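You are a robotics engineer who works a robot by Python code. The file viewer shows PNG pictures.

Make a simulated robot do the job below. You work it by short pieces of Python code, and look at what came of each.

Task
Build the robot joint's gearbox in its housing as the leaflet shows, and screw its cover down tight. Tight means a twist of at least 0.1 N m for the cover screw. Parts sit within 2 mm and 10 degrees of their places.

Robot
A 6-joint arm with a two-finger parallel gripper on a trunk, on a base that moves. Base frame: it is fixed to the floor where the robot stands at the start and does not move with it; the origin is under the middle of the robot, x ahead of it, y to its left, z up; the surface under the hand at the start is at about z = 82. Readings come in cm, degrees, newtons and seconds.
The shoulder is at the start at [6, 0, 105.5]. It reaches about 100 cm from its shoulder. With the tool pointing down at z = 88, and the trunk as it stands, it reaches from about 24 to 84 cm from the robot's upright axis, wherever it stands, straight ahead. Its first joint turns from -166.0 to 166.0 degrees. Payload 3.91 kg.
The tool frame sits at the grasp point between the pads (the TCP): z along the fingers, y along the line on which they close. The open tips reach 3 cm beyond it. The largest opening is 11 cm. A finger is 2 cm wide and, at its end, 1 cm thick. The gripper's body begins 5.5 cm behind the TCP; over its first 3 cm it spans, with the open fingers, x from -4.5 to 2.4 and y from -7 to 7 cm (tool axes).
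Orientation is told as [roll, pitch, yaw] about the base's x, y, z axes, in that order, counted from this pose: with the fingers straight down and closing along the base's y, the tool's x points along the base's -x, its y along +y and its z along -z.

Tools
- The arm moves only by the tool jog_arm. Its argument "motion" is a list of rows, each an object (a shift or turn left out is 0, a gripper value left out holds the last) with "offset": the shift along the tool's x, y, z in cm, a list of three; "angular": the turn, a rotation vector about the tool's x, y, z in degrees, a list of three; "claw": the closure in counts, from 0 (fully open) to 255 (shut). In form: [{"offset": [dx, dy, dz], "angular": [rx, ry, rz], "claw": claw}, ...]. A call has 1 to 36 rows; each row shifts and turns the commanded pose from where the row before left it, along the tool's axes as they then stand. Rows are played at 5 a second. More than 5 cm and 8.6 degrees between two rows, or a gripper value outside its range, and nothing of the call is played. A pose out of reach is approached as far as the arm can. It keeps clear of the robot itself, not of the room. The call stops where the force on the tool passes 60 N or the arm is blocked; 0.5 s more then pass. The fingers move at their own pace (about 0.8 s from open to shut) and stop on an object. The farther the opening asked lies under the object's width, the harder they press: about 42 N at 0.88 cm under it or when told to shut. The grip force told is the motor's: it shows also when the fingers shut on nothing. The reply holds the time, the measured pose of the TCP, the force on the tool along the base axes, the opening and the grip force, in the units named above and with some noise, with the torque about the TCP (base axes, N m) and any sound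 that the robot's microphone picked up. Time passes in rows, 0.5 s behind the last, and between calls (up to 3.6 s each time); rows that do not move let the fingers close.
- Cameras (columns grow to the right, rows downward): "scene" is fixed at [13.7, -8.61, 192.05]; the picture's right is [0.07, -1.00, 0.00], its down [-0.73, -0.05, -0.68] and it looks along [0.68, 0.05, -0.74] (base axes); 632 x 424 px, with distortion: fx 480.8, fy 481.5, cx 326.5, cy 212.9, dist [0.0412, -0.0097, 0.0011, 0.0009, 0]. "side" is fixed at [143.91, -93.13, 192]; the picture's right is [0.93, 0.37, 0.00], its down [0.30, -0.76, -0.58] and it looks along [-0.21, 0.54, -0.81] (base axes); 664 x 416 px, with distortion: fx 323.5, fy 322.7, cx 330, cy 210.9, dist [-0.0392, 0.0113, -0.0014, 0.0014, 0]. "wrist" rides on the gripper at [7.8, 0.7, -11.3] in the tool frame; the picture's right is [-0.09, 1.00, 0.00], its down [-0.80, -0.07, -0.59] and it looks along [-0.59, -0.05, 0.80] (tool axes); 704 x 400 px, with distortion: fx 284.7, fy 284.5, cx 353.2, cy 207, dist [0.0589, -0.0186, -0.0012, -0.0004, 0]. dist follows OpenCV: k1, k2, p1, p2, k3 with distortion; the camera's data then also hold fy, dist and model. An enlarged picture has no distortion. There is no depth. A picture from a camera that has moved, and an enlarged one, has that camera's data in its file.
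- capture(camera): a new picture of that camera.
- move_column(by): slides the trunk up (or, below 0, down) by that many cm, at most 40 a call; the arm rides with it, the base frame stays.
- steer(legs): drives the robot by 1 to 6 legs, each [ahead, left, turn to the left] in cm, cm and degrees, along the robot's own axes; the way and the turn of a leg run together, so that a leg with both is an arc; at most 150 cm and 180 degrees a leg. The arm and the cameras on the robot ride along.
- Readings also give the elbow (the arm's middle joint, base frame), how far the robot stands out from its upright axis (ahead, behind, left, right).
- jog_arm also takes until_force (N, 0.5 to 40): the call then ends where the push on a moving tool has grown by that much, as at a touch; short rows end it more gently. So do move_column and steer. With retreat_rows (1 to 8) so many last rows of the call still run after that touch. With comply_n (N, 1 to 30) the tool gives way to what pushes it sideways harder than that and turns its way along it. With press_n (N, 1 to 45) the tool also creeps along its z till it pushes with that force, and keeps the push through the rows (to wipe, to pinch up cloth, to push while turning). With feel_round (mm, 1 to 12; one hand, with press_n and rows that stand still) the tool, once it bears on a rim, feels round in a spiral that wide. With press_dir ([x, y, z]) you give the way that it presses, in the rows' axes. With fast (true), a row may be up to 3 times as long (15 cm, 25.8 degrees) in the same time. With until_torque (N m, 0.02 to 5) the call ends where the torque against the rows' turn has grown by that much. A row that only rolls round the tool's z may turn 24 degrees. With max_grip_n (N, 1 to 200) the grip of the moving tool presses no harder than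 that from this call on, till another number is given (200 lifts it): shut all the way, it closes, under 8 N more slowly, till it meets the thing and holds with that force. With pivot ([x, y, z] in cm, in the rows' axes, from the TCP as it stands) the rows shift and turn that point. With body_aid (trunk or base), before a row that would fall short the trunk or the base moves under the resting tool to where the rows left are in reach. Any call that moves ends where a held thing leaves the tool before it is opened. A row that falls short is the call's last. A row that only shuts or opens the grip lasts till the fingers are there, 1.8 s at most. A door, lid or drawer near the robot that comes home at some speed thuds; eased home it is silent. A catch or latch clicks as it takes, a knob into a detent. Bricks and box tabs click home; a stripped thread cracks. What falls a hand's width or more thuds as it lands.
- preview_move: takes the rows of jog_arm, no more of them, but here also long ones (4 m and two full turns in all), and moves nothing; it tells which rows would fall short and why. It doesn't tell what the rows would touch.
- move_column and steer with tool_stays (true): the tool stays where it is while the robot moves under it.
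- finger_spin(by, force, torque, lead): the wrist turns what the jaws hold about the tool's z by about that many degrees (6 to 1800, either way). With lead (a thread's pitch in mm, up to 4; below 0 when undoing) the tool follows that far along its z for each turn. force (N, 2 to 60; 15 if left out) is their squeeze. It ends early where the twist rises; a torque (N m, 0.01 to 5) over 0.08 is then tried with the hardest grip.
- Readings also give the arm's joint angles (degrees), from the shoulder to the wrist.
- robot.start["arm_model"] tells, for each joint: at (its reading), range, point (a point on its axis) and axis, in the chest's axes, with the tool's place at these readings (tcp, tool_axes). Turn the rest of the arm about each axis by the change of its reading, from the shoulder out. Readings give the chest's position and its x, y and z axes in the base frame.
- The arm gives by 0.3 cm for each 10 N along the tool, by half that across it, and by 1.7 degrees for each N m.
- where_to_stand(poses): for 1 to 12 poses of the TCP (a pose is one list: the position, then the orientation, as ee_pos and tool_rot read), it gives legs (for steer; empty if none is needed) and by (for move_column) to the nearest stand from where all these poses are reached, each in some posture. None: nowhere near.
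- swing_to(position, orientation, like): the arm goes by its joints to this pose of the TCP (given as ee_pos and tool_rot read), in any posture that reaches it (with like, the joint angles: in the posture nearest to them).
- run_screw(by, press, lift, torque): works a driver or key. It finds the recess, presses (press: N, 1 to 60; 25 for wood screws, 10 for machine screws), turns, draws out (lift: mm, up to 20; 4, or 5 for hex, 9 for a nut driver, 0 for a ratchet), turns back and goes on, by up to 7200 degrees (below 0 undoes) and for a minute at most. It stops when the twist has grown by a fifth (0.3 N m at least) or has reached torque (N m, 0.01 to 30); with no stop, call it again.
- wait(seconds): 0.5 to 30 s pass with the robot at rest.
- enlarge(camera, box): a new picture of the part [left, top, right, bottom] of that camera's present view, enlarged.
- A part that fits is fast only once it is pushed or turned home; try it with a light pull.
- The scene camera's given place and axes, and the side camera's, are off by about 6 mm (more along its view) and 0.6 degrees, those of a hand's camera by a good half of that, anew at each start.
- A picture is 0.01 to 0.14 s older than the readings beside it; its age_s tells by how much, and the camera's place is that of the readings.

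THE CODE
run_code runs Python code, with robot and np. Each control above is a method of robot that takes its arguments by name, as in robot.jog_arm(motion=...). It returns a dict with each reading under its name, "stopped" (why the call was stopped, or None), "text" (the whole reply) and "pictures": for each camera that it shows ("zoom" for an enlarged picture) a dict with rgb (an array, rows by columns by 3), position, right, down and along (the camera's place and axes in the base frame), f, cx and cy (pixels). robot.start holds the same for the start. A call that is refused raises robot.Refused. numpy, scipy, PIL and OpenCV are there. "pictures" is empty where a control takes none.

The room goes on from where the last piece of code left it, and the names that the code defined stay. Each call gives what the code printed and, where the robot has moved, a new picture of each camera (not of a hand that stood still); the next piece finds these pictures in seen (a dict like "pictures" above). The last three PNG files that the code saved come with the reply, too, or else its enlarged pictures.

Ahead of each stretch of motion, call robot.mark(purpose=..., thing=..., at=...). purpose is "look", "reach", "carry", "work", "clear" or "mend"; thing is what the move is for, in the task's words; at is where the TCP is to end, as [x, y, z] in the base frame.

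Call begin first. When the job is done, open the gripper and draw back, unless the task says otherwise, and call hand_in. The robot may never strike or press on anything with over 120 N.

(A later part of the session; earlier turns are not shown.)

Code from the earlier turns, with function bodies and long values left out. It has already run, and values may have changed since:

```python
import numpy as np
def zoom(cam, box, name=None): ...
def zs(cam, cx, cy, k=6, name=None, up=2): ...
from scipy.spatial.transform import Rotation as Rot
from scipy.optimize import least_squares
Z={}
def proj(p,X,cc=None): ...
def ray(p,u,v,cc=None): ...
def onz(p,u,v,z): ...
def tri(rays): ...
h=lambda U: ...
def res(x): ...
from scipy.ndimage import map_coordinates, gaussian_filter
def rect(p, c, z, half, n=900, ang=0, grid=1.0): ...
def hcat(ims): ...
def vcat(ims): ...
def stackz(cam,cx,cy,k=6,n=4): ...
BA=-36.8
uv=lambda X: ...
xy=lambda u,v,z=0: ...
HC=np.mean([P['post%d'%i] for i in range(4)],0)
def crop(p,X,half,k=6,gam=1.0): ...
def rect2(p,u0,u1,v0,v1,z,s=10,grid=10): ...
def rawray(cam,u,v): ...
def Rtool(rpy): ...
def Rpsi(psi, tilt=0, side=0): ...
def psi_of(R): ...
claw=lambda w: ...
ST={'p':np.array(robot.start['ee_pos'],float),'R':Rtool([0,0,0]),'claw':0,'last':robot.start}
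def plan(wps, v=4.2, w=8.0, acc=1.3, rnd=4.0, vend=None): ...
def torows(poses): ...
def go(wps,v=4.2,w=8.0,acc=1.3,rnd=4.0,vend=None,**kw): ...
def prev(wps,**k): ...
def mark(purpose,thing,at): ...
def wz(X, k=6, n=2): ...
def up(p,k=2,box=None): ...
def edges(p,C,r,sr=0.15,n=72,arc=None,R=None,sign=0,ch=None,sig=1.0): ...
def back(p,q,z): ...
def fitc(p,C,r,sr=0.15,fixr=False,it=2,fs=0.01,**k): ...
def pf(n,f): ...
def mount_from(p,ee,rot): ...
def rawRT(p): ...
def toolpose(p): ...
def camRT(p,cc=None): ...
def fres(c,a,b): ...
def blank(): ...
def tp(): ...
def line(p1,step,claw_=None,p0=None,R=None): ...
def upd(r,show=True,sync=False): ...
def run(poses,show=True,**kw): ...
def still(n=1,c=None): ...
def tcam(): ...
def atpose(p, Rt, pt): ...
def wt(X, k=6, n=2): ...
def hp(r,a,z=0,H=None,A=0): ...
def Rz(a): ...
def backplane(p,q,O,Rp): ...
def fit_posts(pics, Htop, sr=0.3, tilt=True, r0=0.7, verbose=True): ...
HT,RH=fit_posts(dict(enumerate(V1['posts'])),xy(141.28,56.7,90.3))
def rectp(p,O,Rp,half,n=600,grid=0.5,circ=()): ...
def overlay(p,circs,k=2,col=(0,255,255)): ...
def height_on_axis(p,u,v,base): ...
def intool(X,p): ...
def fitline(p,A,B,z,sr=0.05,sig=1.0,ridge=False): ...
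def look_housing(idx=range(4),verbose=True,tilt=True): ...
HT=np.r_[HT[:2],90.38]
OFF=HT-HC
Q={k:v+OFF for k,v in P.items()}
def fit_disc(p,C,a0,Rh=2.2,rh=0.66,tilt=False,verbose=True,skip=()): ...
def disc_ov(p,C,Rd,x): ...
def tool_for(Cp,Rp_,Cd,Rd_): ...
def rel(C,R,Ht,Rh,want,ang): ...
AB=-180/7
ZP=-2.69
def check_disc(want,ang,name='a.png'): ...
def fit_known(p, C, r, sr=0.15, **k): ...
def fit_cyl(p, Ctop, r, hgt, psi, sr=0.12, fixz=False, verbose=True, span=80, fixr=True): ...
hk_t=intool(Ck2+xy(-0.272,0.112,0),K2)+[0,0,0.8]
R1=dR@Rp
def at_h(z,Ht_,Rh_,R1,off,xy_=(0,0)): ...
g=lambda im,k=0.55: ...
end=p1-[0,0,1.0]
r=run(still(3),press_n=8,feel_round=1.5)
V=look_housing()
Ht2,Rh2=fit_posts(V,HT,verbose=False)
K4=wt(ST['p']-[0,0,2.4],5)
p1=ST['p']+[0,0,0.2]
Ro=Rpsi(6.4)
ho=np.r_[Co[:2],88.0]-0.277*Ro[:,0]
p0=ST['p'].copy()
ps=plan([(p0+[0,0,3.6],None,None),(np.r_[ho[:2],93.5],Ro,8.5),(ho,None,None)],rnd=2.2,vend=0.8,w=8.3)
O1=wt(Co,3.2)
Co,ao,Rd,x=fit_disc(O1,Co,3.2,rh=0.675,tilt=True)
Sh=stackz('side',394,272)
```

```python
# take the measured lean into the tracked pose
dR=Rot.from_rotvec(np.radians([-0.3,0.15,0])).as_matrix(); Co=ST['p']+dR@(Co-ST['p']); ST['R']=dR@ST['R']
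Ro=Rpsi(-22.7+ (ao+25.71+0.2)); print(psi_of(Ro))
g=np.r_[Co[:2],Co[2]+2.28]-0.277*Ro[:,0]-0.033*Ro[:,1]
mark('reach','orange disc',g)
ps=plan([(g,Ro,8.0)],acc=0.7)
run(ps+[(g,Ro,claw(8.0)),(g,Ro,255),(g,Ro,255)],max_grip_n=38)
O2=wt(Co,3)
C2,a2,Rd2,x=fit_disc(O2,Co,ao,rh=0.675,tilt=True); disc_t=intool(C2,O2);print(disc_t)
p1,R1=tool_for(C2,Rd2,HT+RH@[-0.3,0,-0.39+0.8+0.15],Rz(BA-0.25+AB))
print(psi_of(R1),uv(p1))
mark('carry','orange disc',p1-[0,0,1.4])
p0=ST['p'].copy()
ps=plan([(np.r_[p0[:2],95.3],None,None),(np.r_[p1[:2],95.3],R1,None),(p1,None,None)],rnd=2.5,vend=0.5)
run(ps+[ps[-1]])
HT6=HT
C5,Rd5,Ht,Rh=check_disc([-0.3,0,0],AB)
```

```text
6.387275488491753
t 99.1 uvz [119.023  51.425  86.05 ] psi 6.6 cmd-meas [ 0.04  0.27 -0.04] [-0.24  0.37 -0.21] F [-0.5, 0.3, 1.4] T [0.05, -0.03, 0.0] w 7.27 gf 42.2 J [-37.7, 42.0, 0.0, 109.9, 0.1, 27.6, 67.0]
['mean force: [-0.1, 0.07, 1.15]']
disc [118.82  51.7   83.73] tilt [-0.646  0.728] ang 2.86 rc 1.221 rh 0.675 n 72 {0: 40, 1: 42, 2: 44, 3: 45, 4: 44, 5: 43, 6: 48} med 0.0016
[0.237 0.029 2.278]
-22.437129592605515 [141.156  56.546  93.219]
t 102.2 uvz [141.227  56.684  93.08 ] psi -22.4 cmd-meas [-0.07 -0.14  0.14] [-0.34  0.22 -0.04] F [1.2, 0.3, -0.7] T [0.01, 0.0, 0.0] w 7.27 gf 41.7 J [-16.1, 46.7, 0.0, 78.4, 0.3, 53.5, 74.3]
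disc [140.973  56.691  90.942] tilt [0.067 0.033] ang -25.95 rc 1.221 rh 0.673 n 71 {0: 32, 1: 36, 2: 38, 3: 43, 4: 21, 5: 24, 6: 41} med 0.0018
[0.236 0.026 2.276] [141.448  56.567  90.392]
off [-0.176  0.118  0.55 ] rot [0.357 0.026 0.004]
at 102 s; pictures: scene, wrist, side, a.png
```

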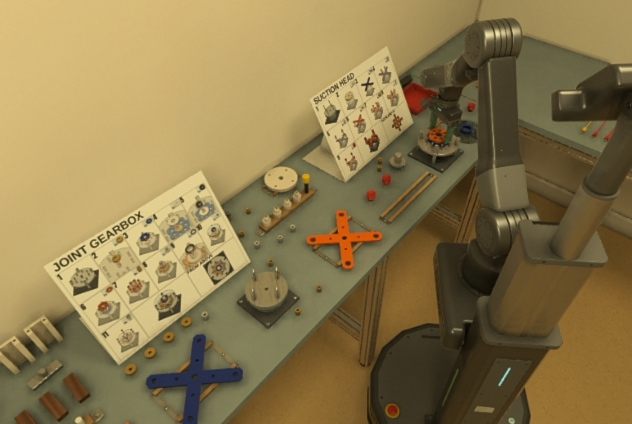

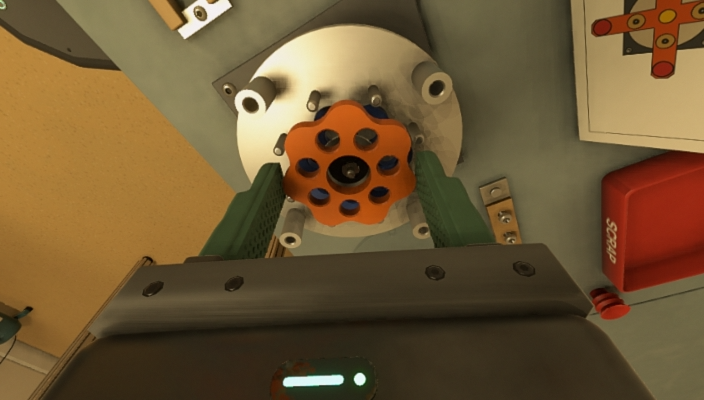

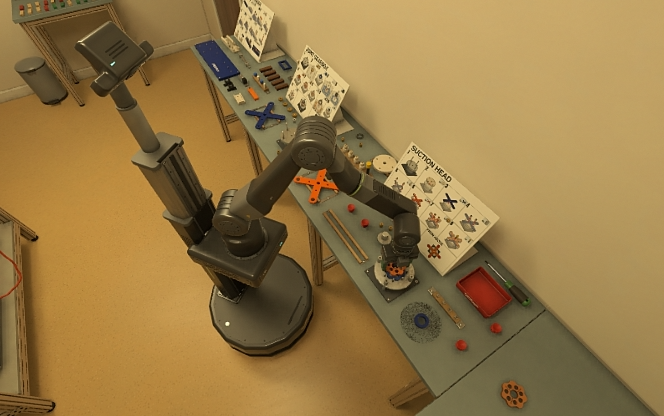

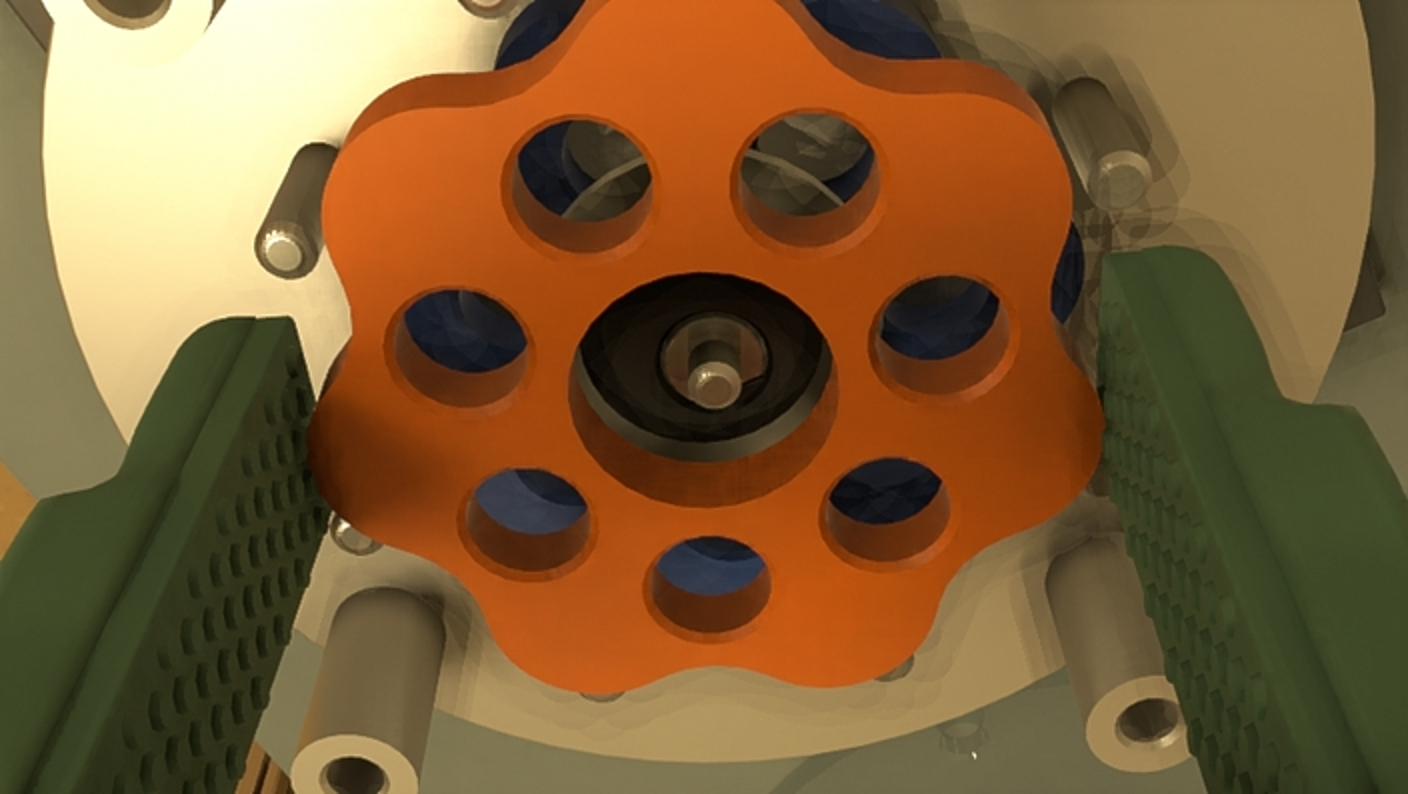

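```python
B5=wt(Ht+Rh@[-0.3,0,-0.7],6,n=3)
f=fitc(B5,Ht+Rh@[-0.3,0,-0.89],1.193,0.1,arc=(-80,40),fixr=True,ch=[1,1,1],sign=1,fs=0.006);pf('cam',f);cc_=Rh.T@(f['C']-Ht);print(cc_)
cc_[:2]=0.6*cc_[:2]+0.4*np.array([-0.3,0])
p1,R1=tool_for(C5,Rd5,Ht+Rh@[cc_[0],cc_[1],-0.89+0.8+0.2],Rh@Rz(AB))
pm=p1+[0,0,0.3]
r=run([(pm,R1,255),(p1,R1,255),(p1,R1,255)])
C5,Rd5,Ht,Rh=check_disc([cc_[0],cc_[1],0],AB)
```

```text
cam [141.142  56.579  89.503] r 1.193 n 63 rms 0.0029
[-0.305  0.016 -0.89 ]
t 102.9 uvz [141.411  56.472  92.82 ] psi -22.3 cmd-meas [-0.08 -0.02 -0.04] [-0.03 -0.03 -0.14] F [0.0, 0.1, -0.7] T [-0.02, 0.01, -0.05] w 7.27 gf 42.3 J [-16.0, 47.4, 0.0, 77.8, -0.2, 54.0, 74.5]
disc [141.144  56.579  90.503] tilt [-0.266  0.157] ang -25.96 rc 1.221 rh 0.673 n 71 {0: 33, 1: 39, 2: 37, 3: 44, 4: 21, 5: 26, 6: 40} med 0.0018
[0.236 0.027 2.275] [141.346  56.529  90.386]
off [0.102 0.04  0.118] rot [-0.446  0.123 -0.003]
at 103 s; pictures: scene, wrist, side, a.png
```

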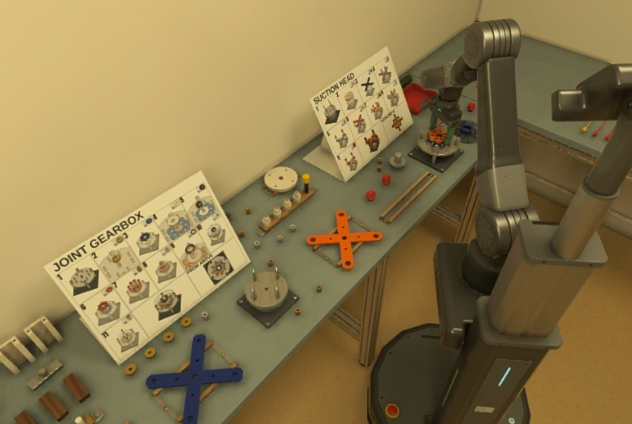

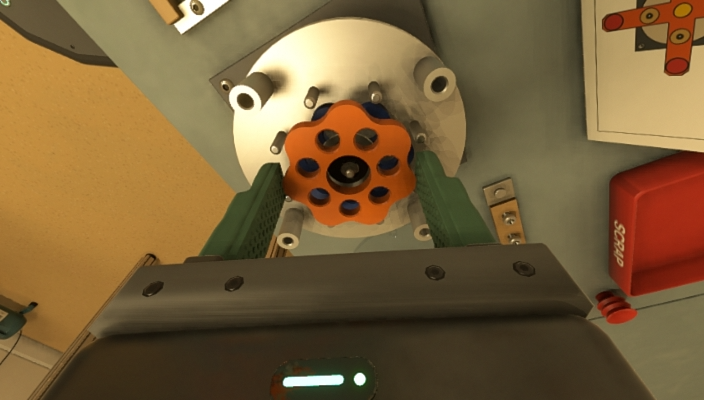

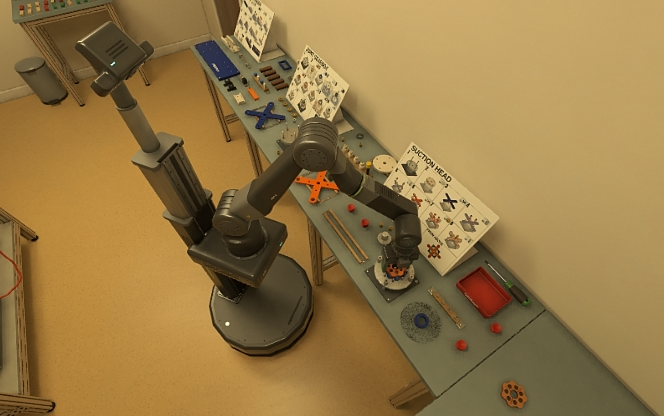

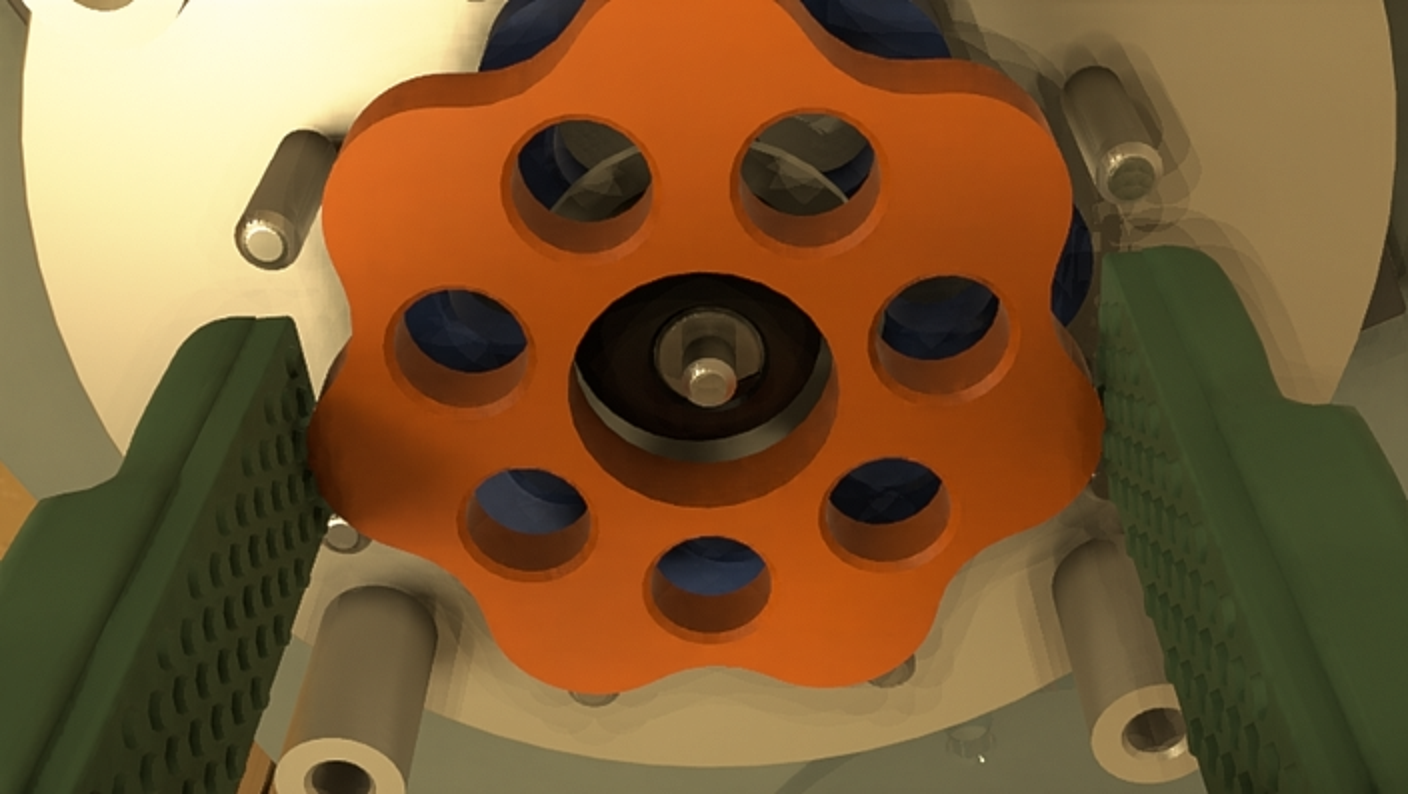

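```python
p1=ST['p']-Rh@[0.085,0.035,0.05]; end=p1-[0,0,1.15]
r=run([(p1,R1,255)]*2+line(end,0.08,p0=p1),until_force=5)
C5,Rd5,Ht,Rh=check_disc([cc_[0],cc_[1],0],AB)
```

```text
t 105.0 uvz [141.189  56.518  92.66 ] psi -22.3 cmd-meas [ 0.05 -0.1   0.  ] [-0.13  0.14 -0.14] F [0.7, -0.2, 0.5] T [0.02, 0.04, -0.02] w 7.27 gf 42.2 J [-16.1, 47.3, 0.0, 78.3, -0.2, 53.4, 74.6]
["stopped in row 8: the force on the tool changed by as much as was asked; the commanded pose now lies on the row's line, as far along as the tool got"]
disc [141.059  56.545  90.383] tilt [-0.267  0.154] ang -25.97 rc 1.221 rh 0.673 n 71 {0: 33, 1: 37, 2: 38, 3: 41, 4: 20, 5: 27, 6: 40} med 0.0018
[0.237 0.027 2.275] [141.381  56.58   90.471]
off [-0.019 -0.046 -0.087] rot [-0.269  0.012 -0.004]
at 105 s; pictures: scene, wrist, side, a.png
```

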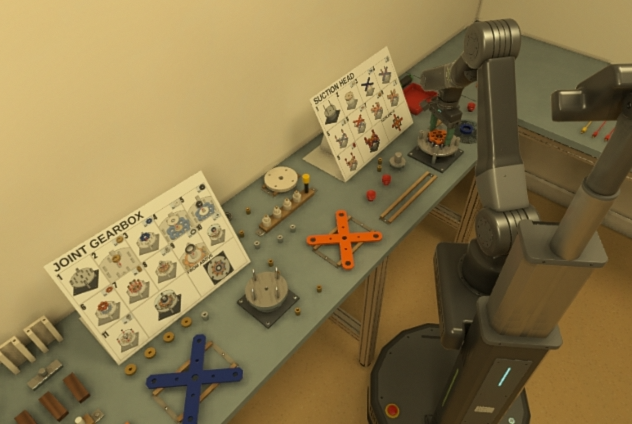

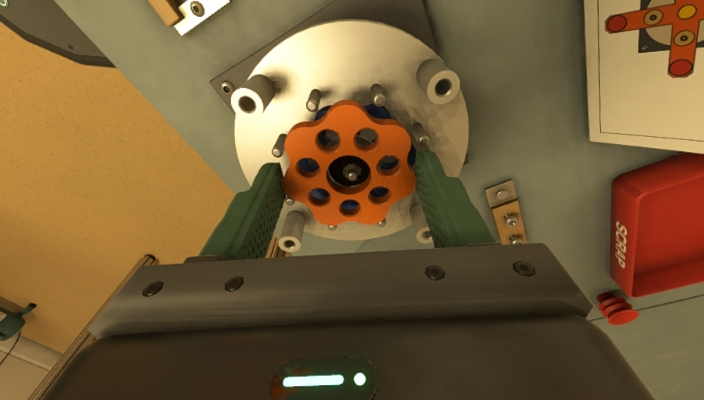

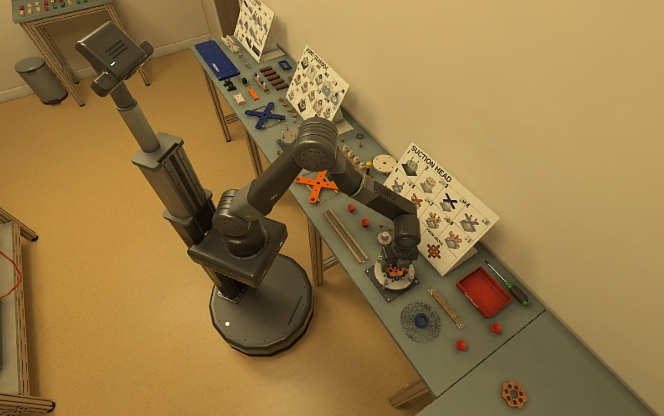

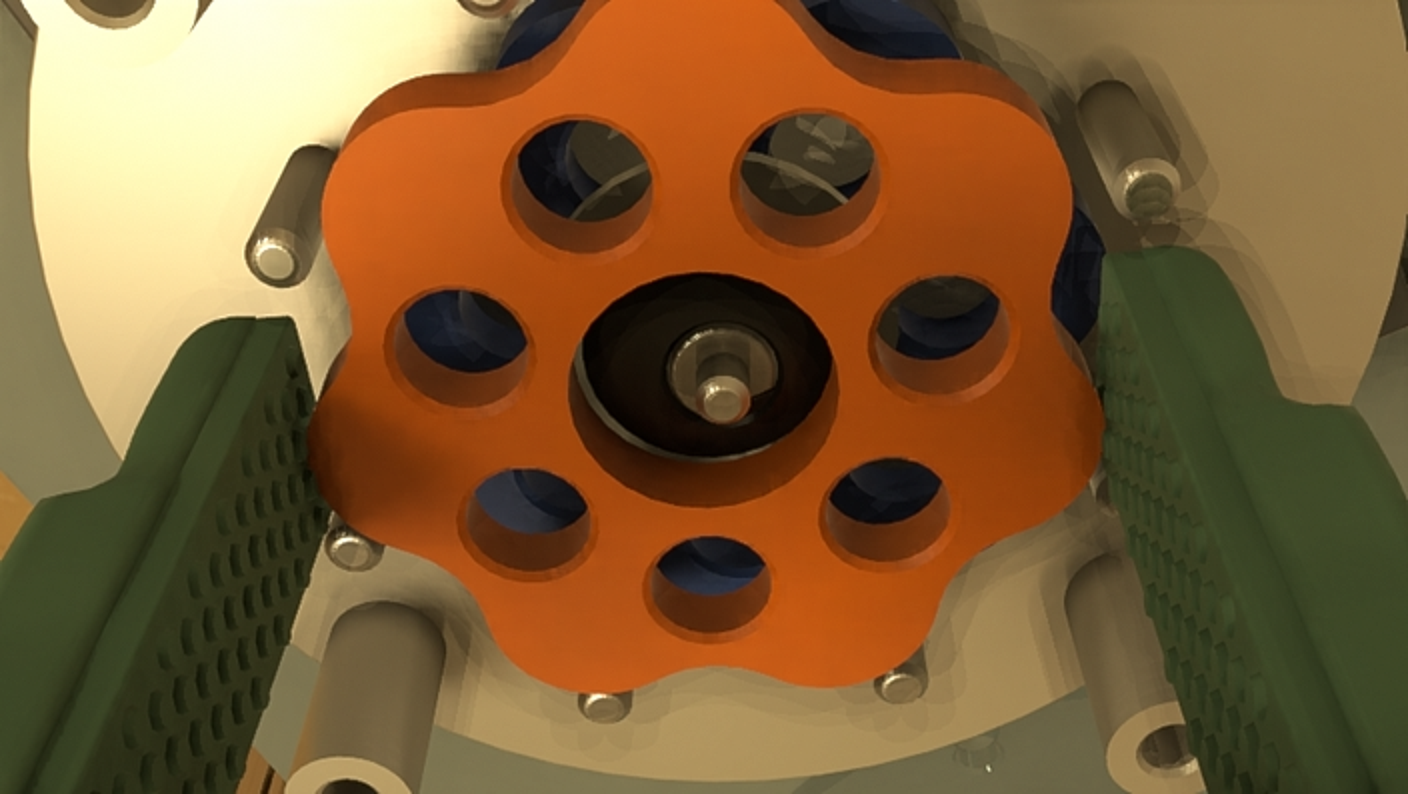

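```python
p1=ST['p']+Rh@[0.028,0.07,0]
r=run(line(p1,0.016)+[(p1,R1,255)]*3,press_n=4)
ST['p'][2]=r['ee_pos'][2]
C5,Rd5,Ht,Rh=check_disc([cc_[0],cc_[1],0],AB)
```

```text
t 106.9 uvz [141.243  56.646  92.29 ] psi -22.3 cmd-meas [ 0.03 -0.16  0.37] [-0.03 -0.03 -0.14] F [0.3, -0.8, 0.1] T [0.0, -0.03, 0.01] w 7.27 gf 42.0 J [-16.2, 47.8, 0.0, 78.2, -0.3, 53.1, 74.7]
['mean force: [0.19, -0.02, -0.25]']
disc [141.089  56.614  90.009] tilt [-0.273  0.154] ang -25.98 rc 1.220 rh 0.674 n 72 {0: 33, 1: 37, 2: 39, 3: 39, 4: 34, 5: 41, 6: 41} med 0.0015
[0.235 0.027 2.28 ] [141.426  56.54   90.467]
off [-0.028  0.068 -0.462] rot [ 0.405 -0.774  0.128]
at 107 s; pictures: scene, wrist, side, a.png
```

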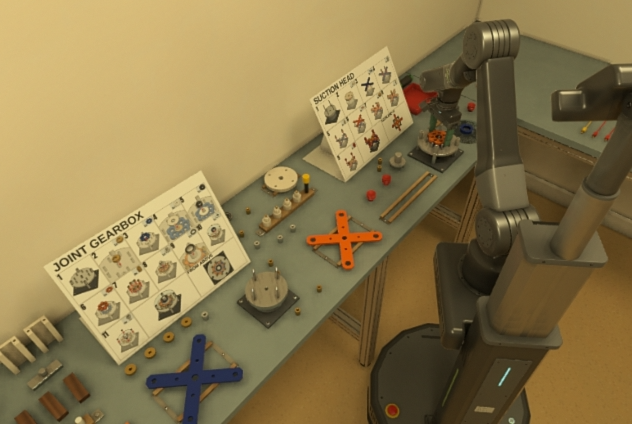

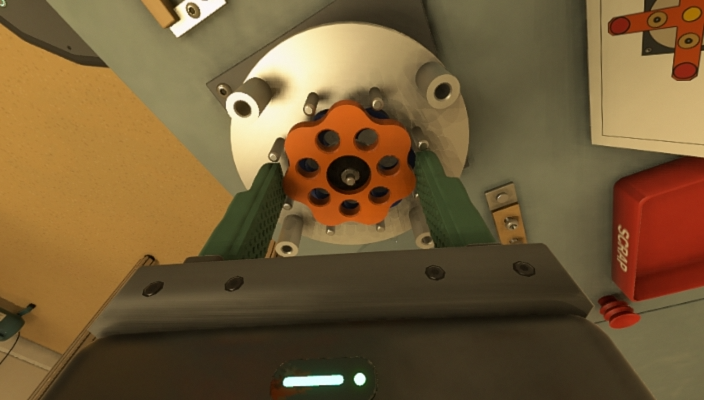

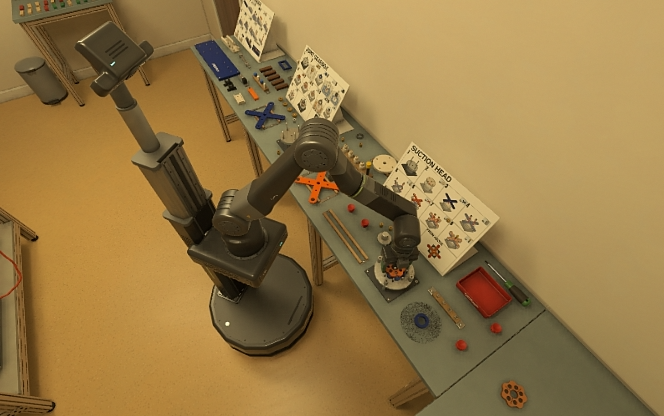

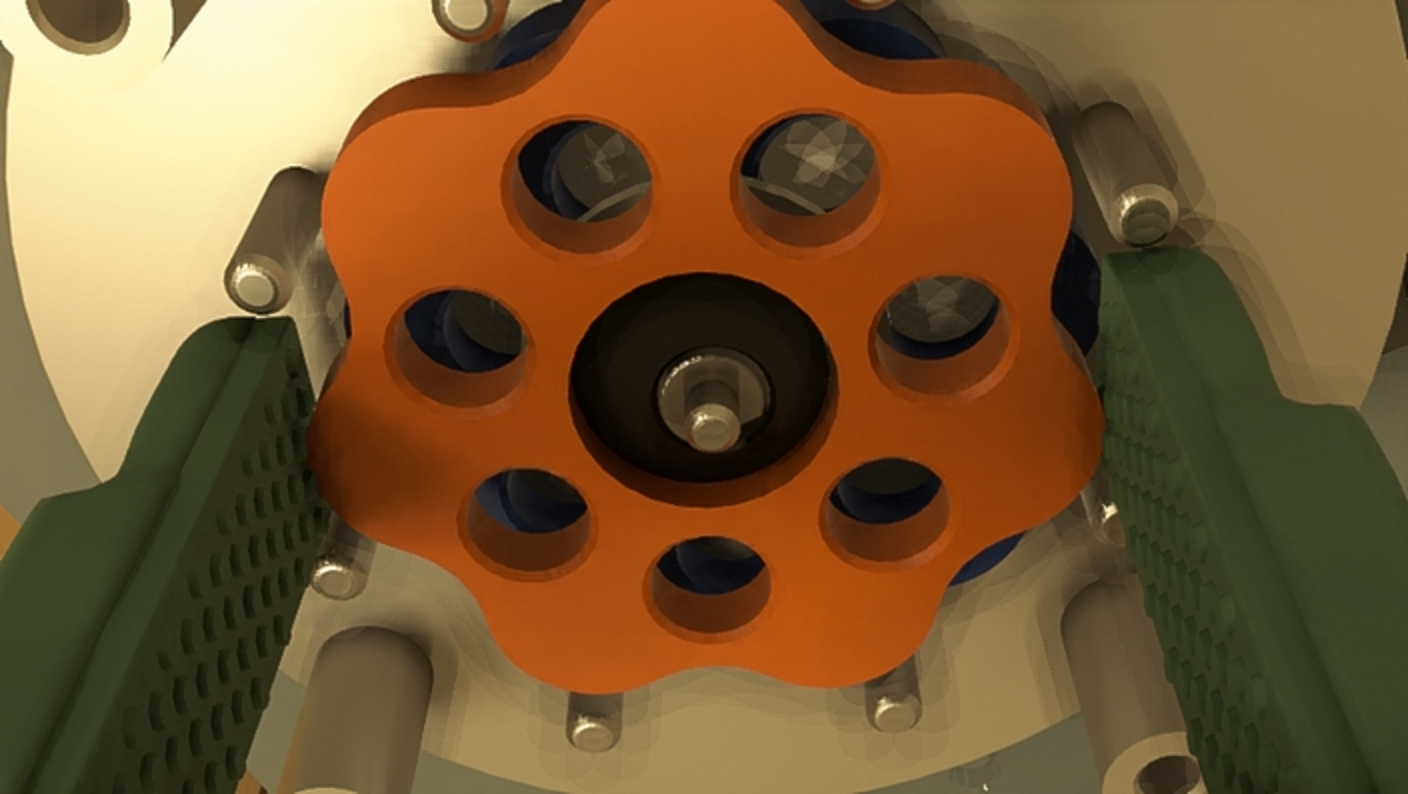

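```python
end=ST['p']+Rh@[0.01,-0.035,-0.7]
r=run(line(end,0.07),until_force=5)
C5,Rd5,Ht,Rh=check_disc([-0.3,0,0],AB)
```

```text
t 109.5 uvz [141.257  56.494  91.79 ] psi -22.3 cmd-meas [ 0.01 -0.04  0.  ] [-0.16  0.01 -0.14] F [0.9, -0.7, -1.4] T [-0.02, -0.03, 0.02] w 7.27 gf 41.9 J [-16.2, 48.1, 0.0, 78.5, -0.3, 52.4, 74.7]
["stopped in row 11: the force on the tool changed by as much as was asked; the commanded pose now lies on the row's line, as far along as the tool got"]
disc [141.089  56.583  89.512] tilt [-0.251  0.17 ] ang -25.97 rc 1.220 rh 0.674 n 68 {0: 33, 1: 41, 2: 40, 3: 40, 4: 20, 5: 44, 6: 42} med 0.0019
[0.235 0.027 2.279] [141.47   56.542  90.428]
off [-0.08   0.04  -0.916] rot [-0.256  0.028 -0.013]
at 110 s; pictures: scene, wrist, side, a.png
```

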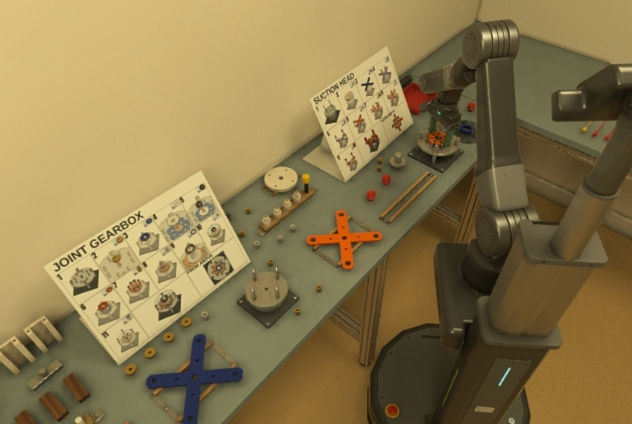

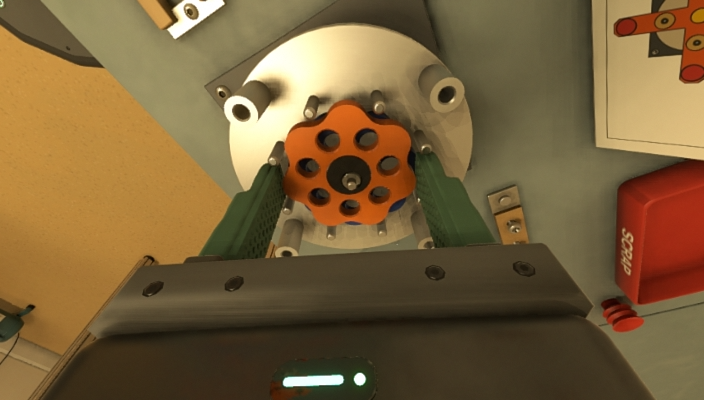

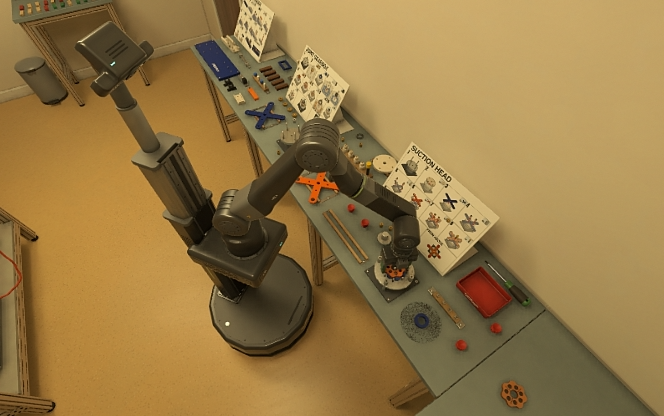

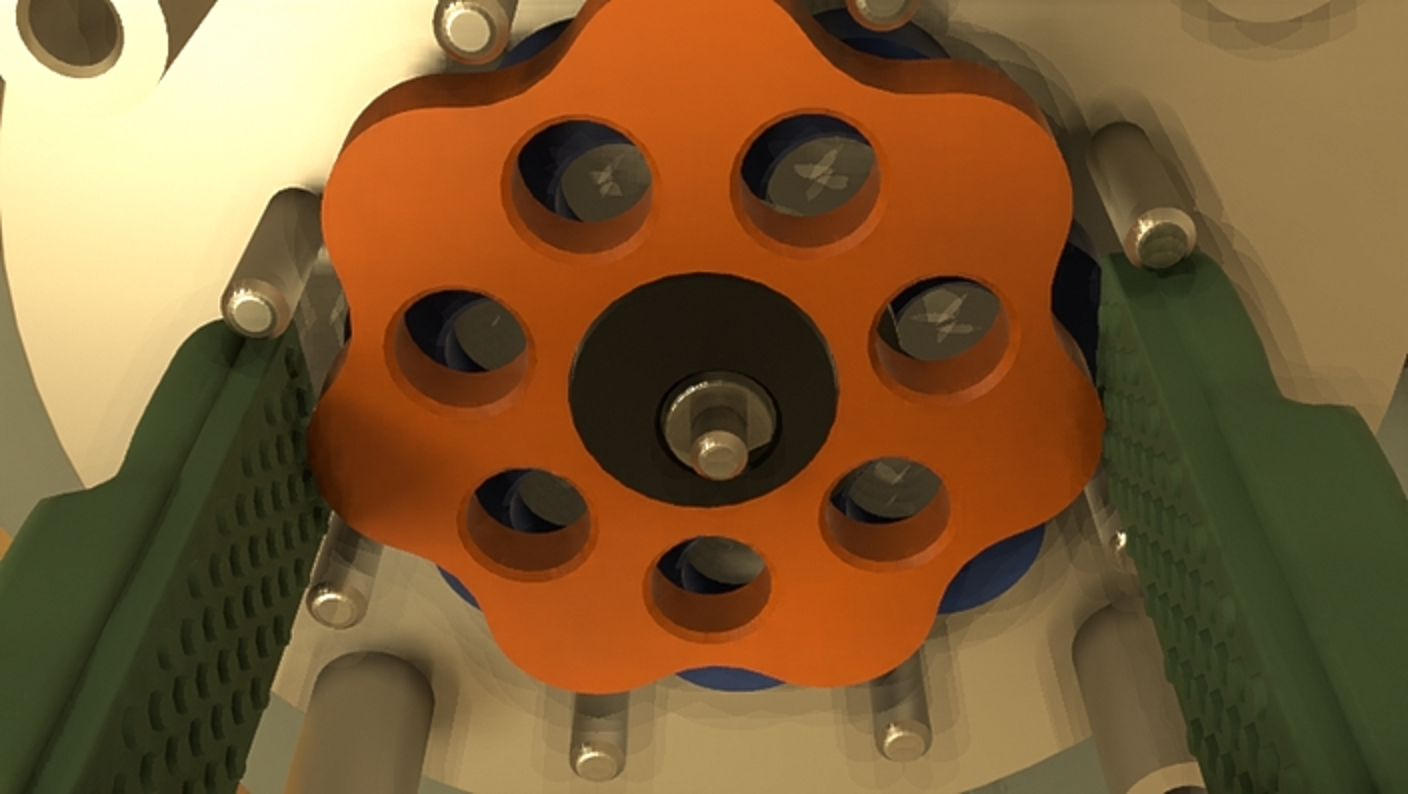

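```python
for a,b in [((249,170),(684,326)),((526,152),(826,348)),((243,401),(638,423)),((529,382),(782,448))]:
    print('pin',uv(tri([ray(Z['S4'],h(a[0]),h(a[1])),ray(Z['D4'],h(b[0]),h(b[1]))])+OFF))
print('yellow',uv(tri([rawray('scene',306,177),ray(Z['D3'],h(946),h(515))])+OFF))
mark('clear','orange disc',ST['p']+[0,0,3])
p1=ST['p']+RH@[0.05,-0.02,0.02]
run([(p1,ST['R'],255),(p1,ST['R'],claw(8.0)),(p1,ST['R'],claw(8.0))])
ST['p']=ST['p']+xy(-0.1,0.08,-0.05)
ZB=83.75
def approach_bush(name,R,via=(),hover=1.0,w=2.4,rise=3.0,zt=94.6):
    C=np.r_[Q[name][:2],ZB]; tip=C+[0,0,hover]; hv=tip-3*R[:,2]
    mark('reach','bush',C+[0,0,-0.6]-3*R[:,2])
    p0=ST['p'].copy()
    ps=plan([(np.r_[p0[:2],max(p0[2]+rise,zt)],None,None)]+list(via)+[(hv+[0,0,max(4.0,0)],R,w),(hv,None,None)],rnd=2.4,vend=0.8,w=8.3)
    return run(ps+[ps[-1]])
approach_bush('b1',Rpsi(50),via=[(xy(128,63,94.5),Rpsi(35),4.0)])
U1=wt(np.r_[Q['b1'][:2],ZB-0.6],6);up(U1).save('a.png')
Sh=stackz('side',394,272); rect(Sh,HC+[0,0,0],HC[2]-0.89,5,800,BA).save('b.png')
```

```text
pin [58.386 59.039 95.854]
pin [63.509 59.655 94.889]
pin [56.448 57.62  90.581]
pin [61.703 58.247 89.437]
yellow [96.301 77.534 90.307]
t 110.6 uvz [141.393  56.496  91.81 ] psi -22.3 cmd-meas [-0.07 -0.06  0.  ] [-0.08  0.06 -0.14] F [-0.2, 0.4, 0.0] T [0.0, -0.01, 0.03] w 7.97 gf 0.0 J [-16.1, 48.2, 0.0, 78.3, -0.3, 52.6, 74.7]
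['mean force: [-0.35, 0.23, 0.37]']
t 114.2 uvz [121.473  66.596  87.76 ] psi 50.1 cmd-meas [-0.11  0.07 -0.01] [-0.24  0.15 -0.1 ] F [-0.5, -0.1, 0.0] T [0.02, -0.02, -0.02] w 2.37 gf 0.1 J [-39.9, 50.2, 0.0, 83.3, 0.2, 46.2, 25.7]
at 114 s; pictures: scene, wrist, side, a.png, b.png
```

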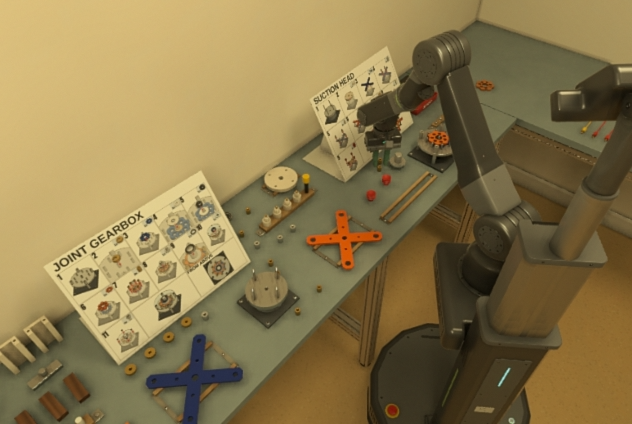

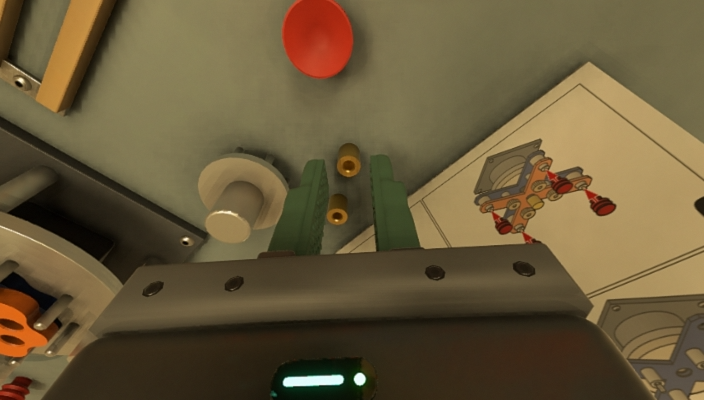

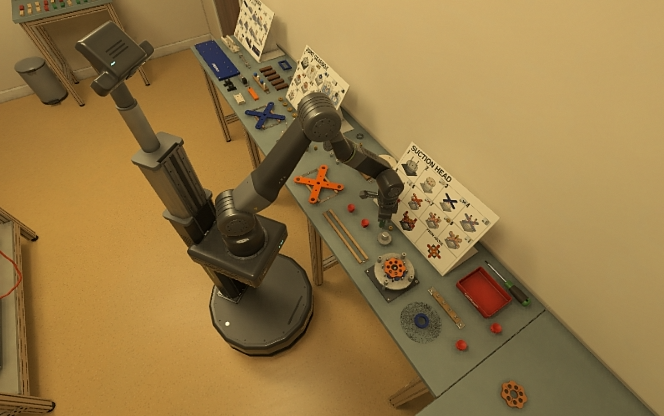

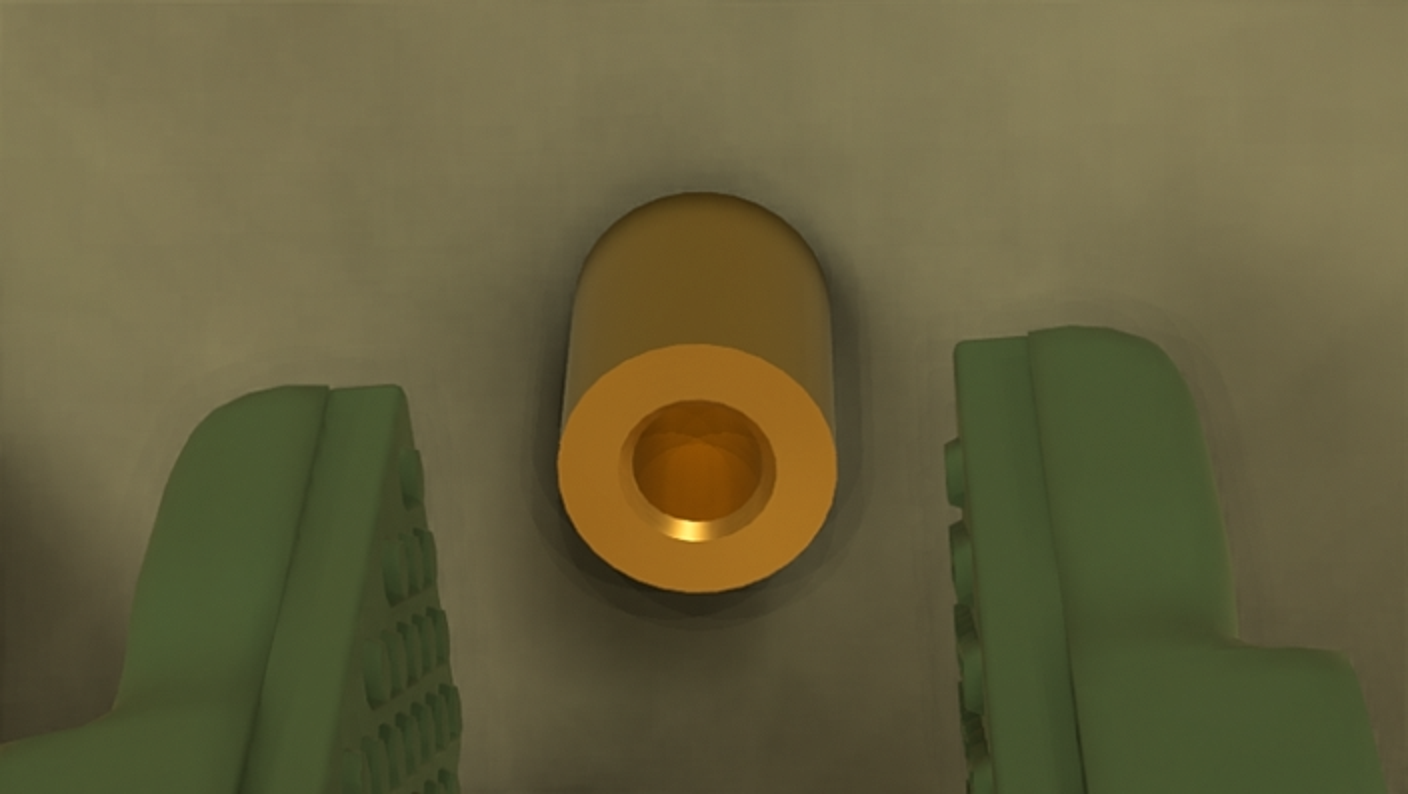

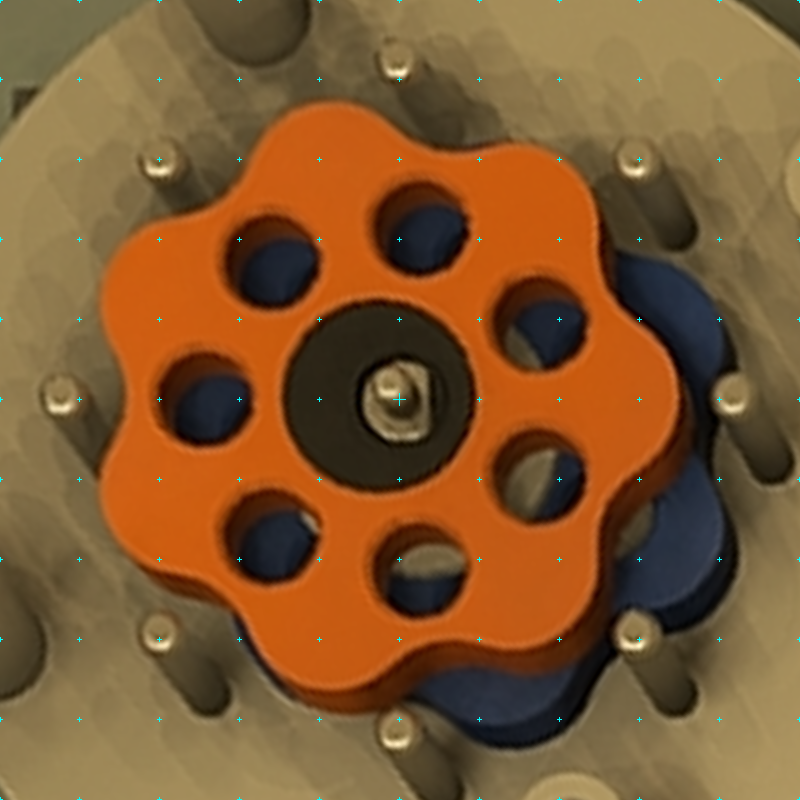

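```python
for a in [(272,305),(541,287),(266,533),(545,515)]: print('suction pin foot',uv(onz(Z['S4'],h(a[0]),h(a[1]),87.22)+OFF))
b_=onz(Z['S4'],h(545),h(515),87.22); t,d=ray(Z['S4'],h(529),h(382)); s_=np.linalg.lstsq(np.c_[d,[0,0,-1]],b_-t,rcond=None)[0]; print('pin top z',87.22+s_[1]+OFF[2])
def gradmag(p,sig=1.5):
    img=p['rgb'].astype(float);g=0
    for k in range(3):
        a=gaussian_filter(img[...,k],sig);gy,gx=np.gradient(a);g=g+gx**2+gy**2
    return np.sqrt(g)
def search(p,C,circs,half=0.6,step=0.04,R=None):
    G=np.sqrt(gradmag(p));R=np.eye(3) if R is None else R
    t=np.linspace(0,2*np.pi,48,endpoint=False);ring=np.vstack([np.c_[r*np.cos(t),r*np.sin(t),np.full(48,dz)] for r,dz in circs])@R.T
    g=np.arange(-half,half+1e-6,step);a,b=np.meshgrid(g,g);cs=C+np.c_[a.ravel(),b.ravel(),0*a.ravel()]@R.T
    q=proj(p,(cs[:,None]+ring[None]).reshape(-1,3));sc=map_coordinates(G,[q[:,1],q[:,0]],order=1,cval=0).reshape(len(cs),-1).mean(1)
    return cs[np.argmax(sc)],sc.max()/np.median(sc)
def fit_tube(p,C,r,hgt,R=None,near=None,fixz=False,half=0.6,inner=0.39,tilt=False,zs_=0.15,verbose=True,rfree=False):
    # top circle all round and the near arc of the foot; R: the part's axes (z up)
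    R=np.eye(3) if R is None else R
    C0=np.array(C,float);C,sc=search(p,C0,[(r,0),(inner,0)],half,R=R)
    _,t=camRT(p);d=R.T@(t-C);near=np.degrees(np.arctan2(d[1],d[0]))-BA
    x=np.r_[C,0,0,r]
    for it in range(3):
        s_=0.07 if it==0 else 0.035
        Rx=Rot.from_rotvec(np.radians(np.r_[x[3:5],0])).as_matrix()@R
        qa=edges(p,x[:3],x[5],s_,R=Rx);qb=edges(p,x[:3]-hgt*Rx[:,2],x[5],s_*1.5,arc=(near-70,near+70),n=40,R=Rx)
        def rs(x):
            Rx=Rot.from_rotvec(np.radians(np.r_[x[3:5],0])).as_matrix()@R
            A=backplane(p,qa,x[:3],Rx);B=backplane(p,qb,x[:3]-hgt*Rx[:,2],Rx)
            return np.r_[np.hypot(A[:,0],A[:,1])-x[5],np.hypot(B[:,0],B[:,1])-x[5],(x[2]-C0[2])*(1 if fixz else 0.004/zs_),x[3:5]*(1e-4 if tilt else 0.05),(x[5]-r)*(1e-4 if rfree else 10)]
        s=least_squares(rs,x,loss='soft_l1',f_scale=0.01);s=least_squares(rs,s.x,loss='cauchy',f_scale=0.005);x=s.x
    n=int((np.abs(s.fun[:len(qa)])<0.012).sum());m=int((np.abs(s.fun[len(qa):-4])<0.012).sum())
    if verbose:print('tube',uv(x[:3]),'tilt',x[3:5],'r %.3f score %.2f inl %d+%d med %.4f'%(x[5],sc,n,m,np.median(np.abs(s.fun))))
    return x[:3],Rot.from_rotvec(np.radians(np.r_[x[3:5],0])).as_matrix()@R,(n,m,x[5])
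Cb,_,_=fit_tube(U1,np.r_[Q['b1'][:2],ZB],0.7,1.8)
Cb,_,_=fit_tube(U1,np.r_[Q['b1'][:2],ZB],0.7,1.8,fixz=True,rfree=True)
overlay(U1,[(Cb,0.7,np.eye(3)),(Cb-[0,0,1.8],0.7,np.eye(3)),(Cb,0.39,np.eye(3))],k=1).save('a.png')
```

```text
suction pin foot [59.909 62.863 87.804]
suction pin foot [64.093 58.688 87.804]
suction pin foot [55.738 58.707 87.804]
suction pin foot [59.919 54.491 87.804]
pin top z 92.81192442537633
tube [121.496  66.759  83.679] tilt [-0.11   0.196] r 0.700 score 2.91 inl 70+38 med 0.0010
tube [121.468  66.733  83.75 ] tilt [-0.099  0.079] r 0.696 score 2.91 inl 70+38 med 0.0009
at 114 s; pictures: a.png
```

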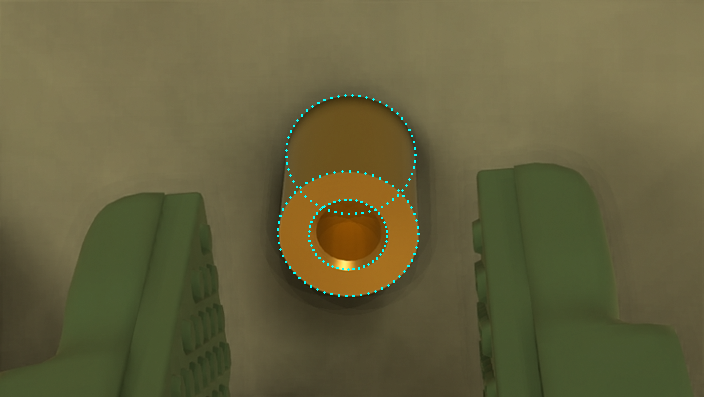

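```python
RB=0.698
def grip_bush(C,R,depth=0.6,force=25):
    g=C+[0,0,-depth]-3*R[:,2]
    ps=plan([(g,R,2.1)],acc=0.55)
    r=run(ps+[ps[-1],(g,R,255),(g,R,255)],max_grip_n=force)
    U=wt(C-[0,0,0.6],6)
    C2,Rb_,info=fit_tube(U,C,RB,1.8,half=0.3,zs_=0.05,tilt=True)
    HAND['top']=intool(C2,U);HAND['R']=U['cR'].T@Rb_;HAND['pic']=U;HAND['info']=info
    print('in hand',HAND['top']);return r
HAND={}
def pinxy(a): return (Rz(a)@[4.2,0,0])[:2]
def place_pose(Ht_,Rh_,a,zbot,psi,tilt=0):
    # tool pose that holds the bush upright on the pin's axis with its foot at zbot
    R=Rpsi(psi,tilt);ax=R@HAND['R'][:,2];n=Rh_[:,2];w=np.cross(ax,n)
    R=Rot.from_rotvec(w*0.7).as_matrix()@R
    foot=HAND['top']-1.8*HAND['R'][:,2]
    return Ht_+Rh_@np.r_[pinxy(a),zbot]-R@foot,R
def visible_posts():
    out=[]
    for i in range(4):
        X=HT+RH@Rz(22.5+90*i)@[6.2,0,0];x=(X-ST['p'])@ST['R'];Rc,tc=tcam();y=(x-tc)@Rc
        u,v=353+284.7*y[0]/y[2],207+284.5*y[1]/y[2]
        if 10<u<694 and 8<v<262-0.055*(u-140):out.append(i)
    return out
def fit_housing(verbose=False):
    idx=visible_posts();pics=look_housing(idx);E={}
    for i,p in pics.items():
        c,sc=search(p,HT+RH@Rz(22.5+90*i)@[6.2,0,0],[(0.7,0),(0.385,0)],0.36)
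        try:
            f=fitc(p,c,0.699,0.06,fixr=True,it=3,fs=0.006)
            if f['n']>=40:E[i]=f['q']
        except Exception: pass
    def rs(x):
        Rh=Rot.from_rotvec(np.radians(x[3:6])).as_matrix()@Rz(BA);r=[]
        for i,q in E.items():
            Y=backplane(pics[i],q,x[:3],Rh)-Rz(22.5+90*i)@[6.2,0,0]; r+=list(np.hypot(Y[:,0],Y[:,1])-0.699)
        return np.r_[r,x[3:5]*0.02,(x[5]+0.25)*0.01,(x[2]-HT[2])*0.01]
    s=least_squares(rs,np.r_[HT,0,0,-0.25],loss='soft_l1',f_scale=0.005);x=s.x
    print('housing',uv(x[:3]),'rot',x[3:],{i:len(q) for i,q in E.items()},'med %.4f'%np.median(np.abs(s.fun)))
    return x[:3],Rot.from_rotvec(np.radians(x[3:6])).as_matrix()@Rz(BA)
def carry_bush(a,psi,tilt=0,via=(),zc=95.6,rise=None):
    p1,R1=place_pose(HT,Rz(BA-0.25),a,-0.72+0.55,psi,tilt)
    mark('carry','bush',p1-[0,0,1.8]);p0=ST['p'].copy()
    ps=plan([(np.r_[p0[:2],rise or zc],None,None)]+list(via)+[(np.r_[p1[:2],zc+0.4],R1,None),(p1,None,None)],rnd=2.2,vend=0.5,w=8.3,acc=1.1)
    run(ps+[ps[-1]])
    Ht,Rh=fit_housing()
    C=ST['p']+ST['R']@HAND['top'];U=wt(C-[0,0,1.5],6)
    foot=ST['p']+ST['R']@(HAND['top']-1.8*HAND['R'][:,2]);Rb_=ST['R']@HAND['R']
    print('foot - pin',Rh.T@(foot-Ht)-np.r_[pinxy(a),-0.72])
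    overlay(U,[(C,0.7,Rb_),(foot,0.7,Rb_),(Ht+Rh@np.r_[pinxy(a),-0.72],0.17,Rh),(Ht+Rh@np.r_[pinxy(a),ZP],0.3,Rh),(Ht+Rh@np.r_[pinxy(a),-0.89],0.7,Rh)],k=1).save('a.png')
    return Ht,Rh
grip_bush(np.r_[Cb[:2],83.72]+xy(0.01,0.01),Rpsi(50))
Ht,Rh=carry_bush(0,50)
```

```text
t 116.2 uvz [121.433  66.616  86.3  ] psi 50.3 cmd-meas [ 0.04  0.13 -0.18] [ 0.1   0.02 -0.3 ] F [-0.1, -0.6, 0.0] T [-0.02, 0.03, 0.01] w 1.3 gf 24.2 J [-39.8, 51.9, 0.0, 83.0, 0.2, 45.2, 25.5]
['mean force: [0.16, -0.02, 0.01]']
tube [121.541  66.806  83.529] tilt [0.035 0.076] r 0.698 score 1.88 inl 56+36 med 0.0014
in hand [-0.088 -0.009  2.591]
t 119.6 uvz [145.567  56.708  94.74 ] psi 50.2 cmd-meas [-0.16 -0.1  -0.14] [-0.07  0.14 -0.2 ] F [0.0, 0.0, -0.8] T [0.02, -0.01, -0.01] w 1.3 gf 24.2 J [-12.7, 49.0, 0.0, 70.4, 0.1, 60.3, -1.6]
housing [141.218  56.612  90.274] rot [-0.057  0.184 -0.336] {0: 40, 1: 67, 3: 61} med 0.0011
foot - pin [0.052 0.089 0.665]
at 120 s; pictures: scene, wrist, side, a.png
```

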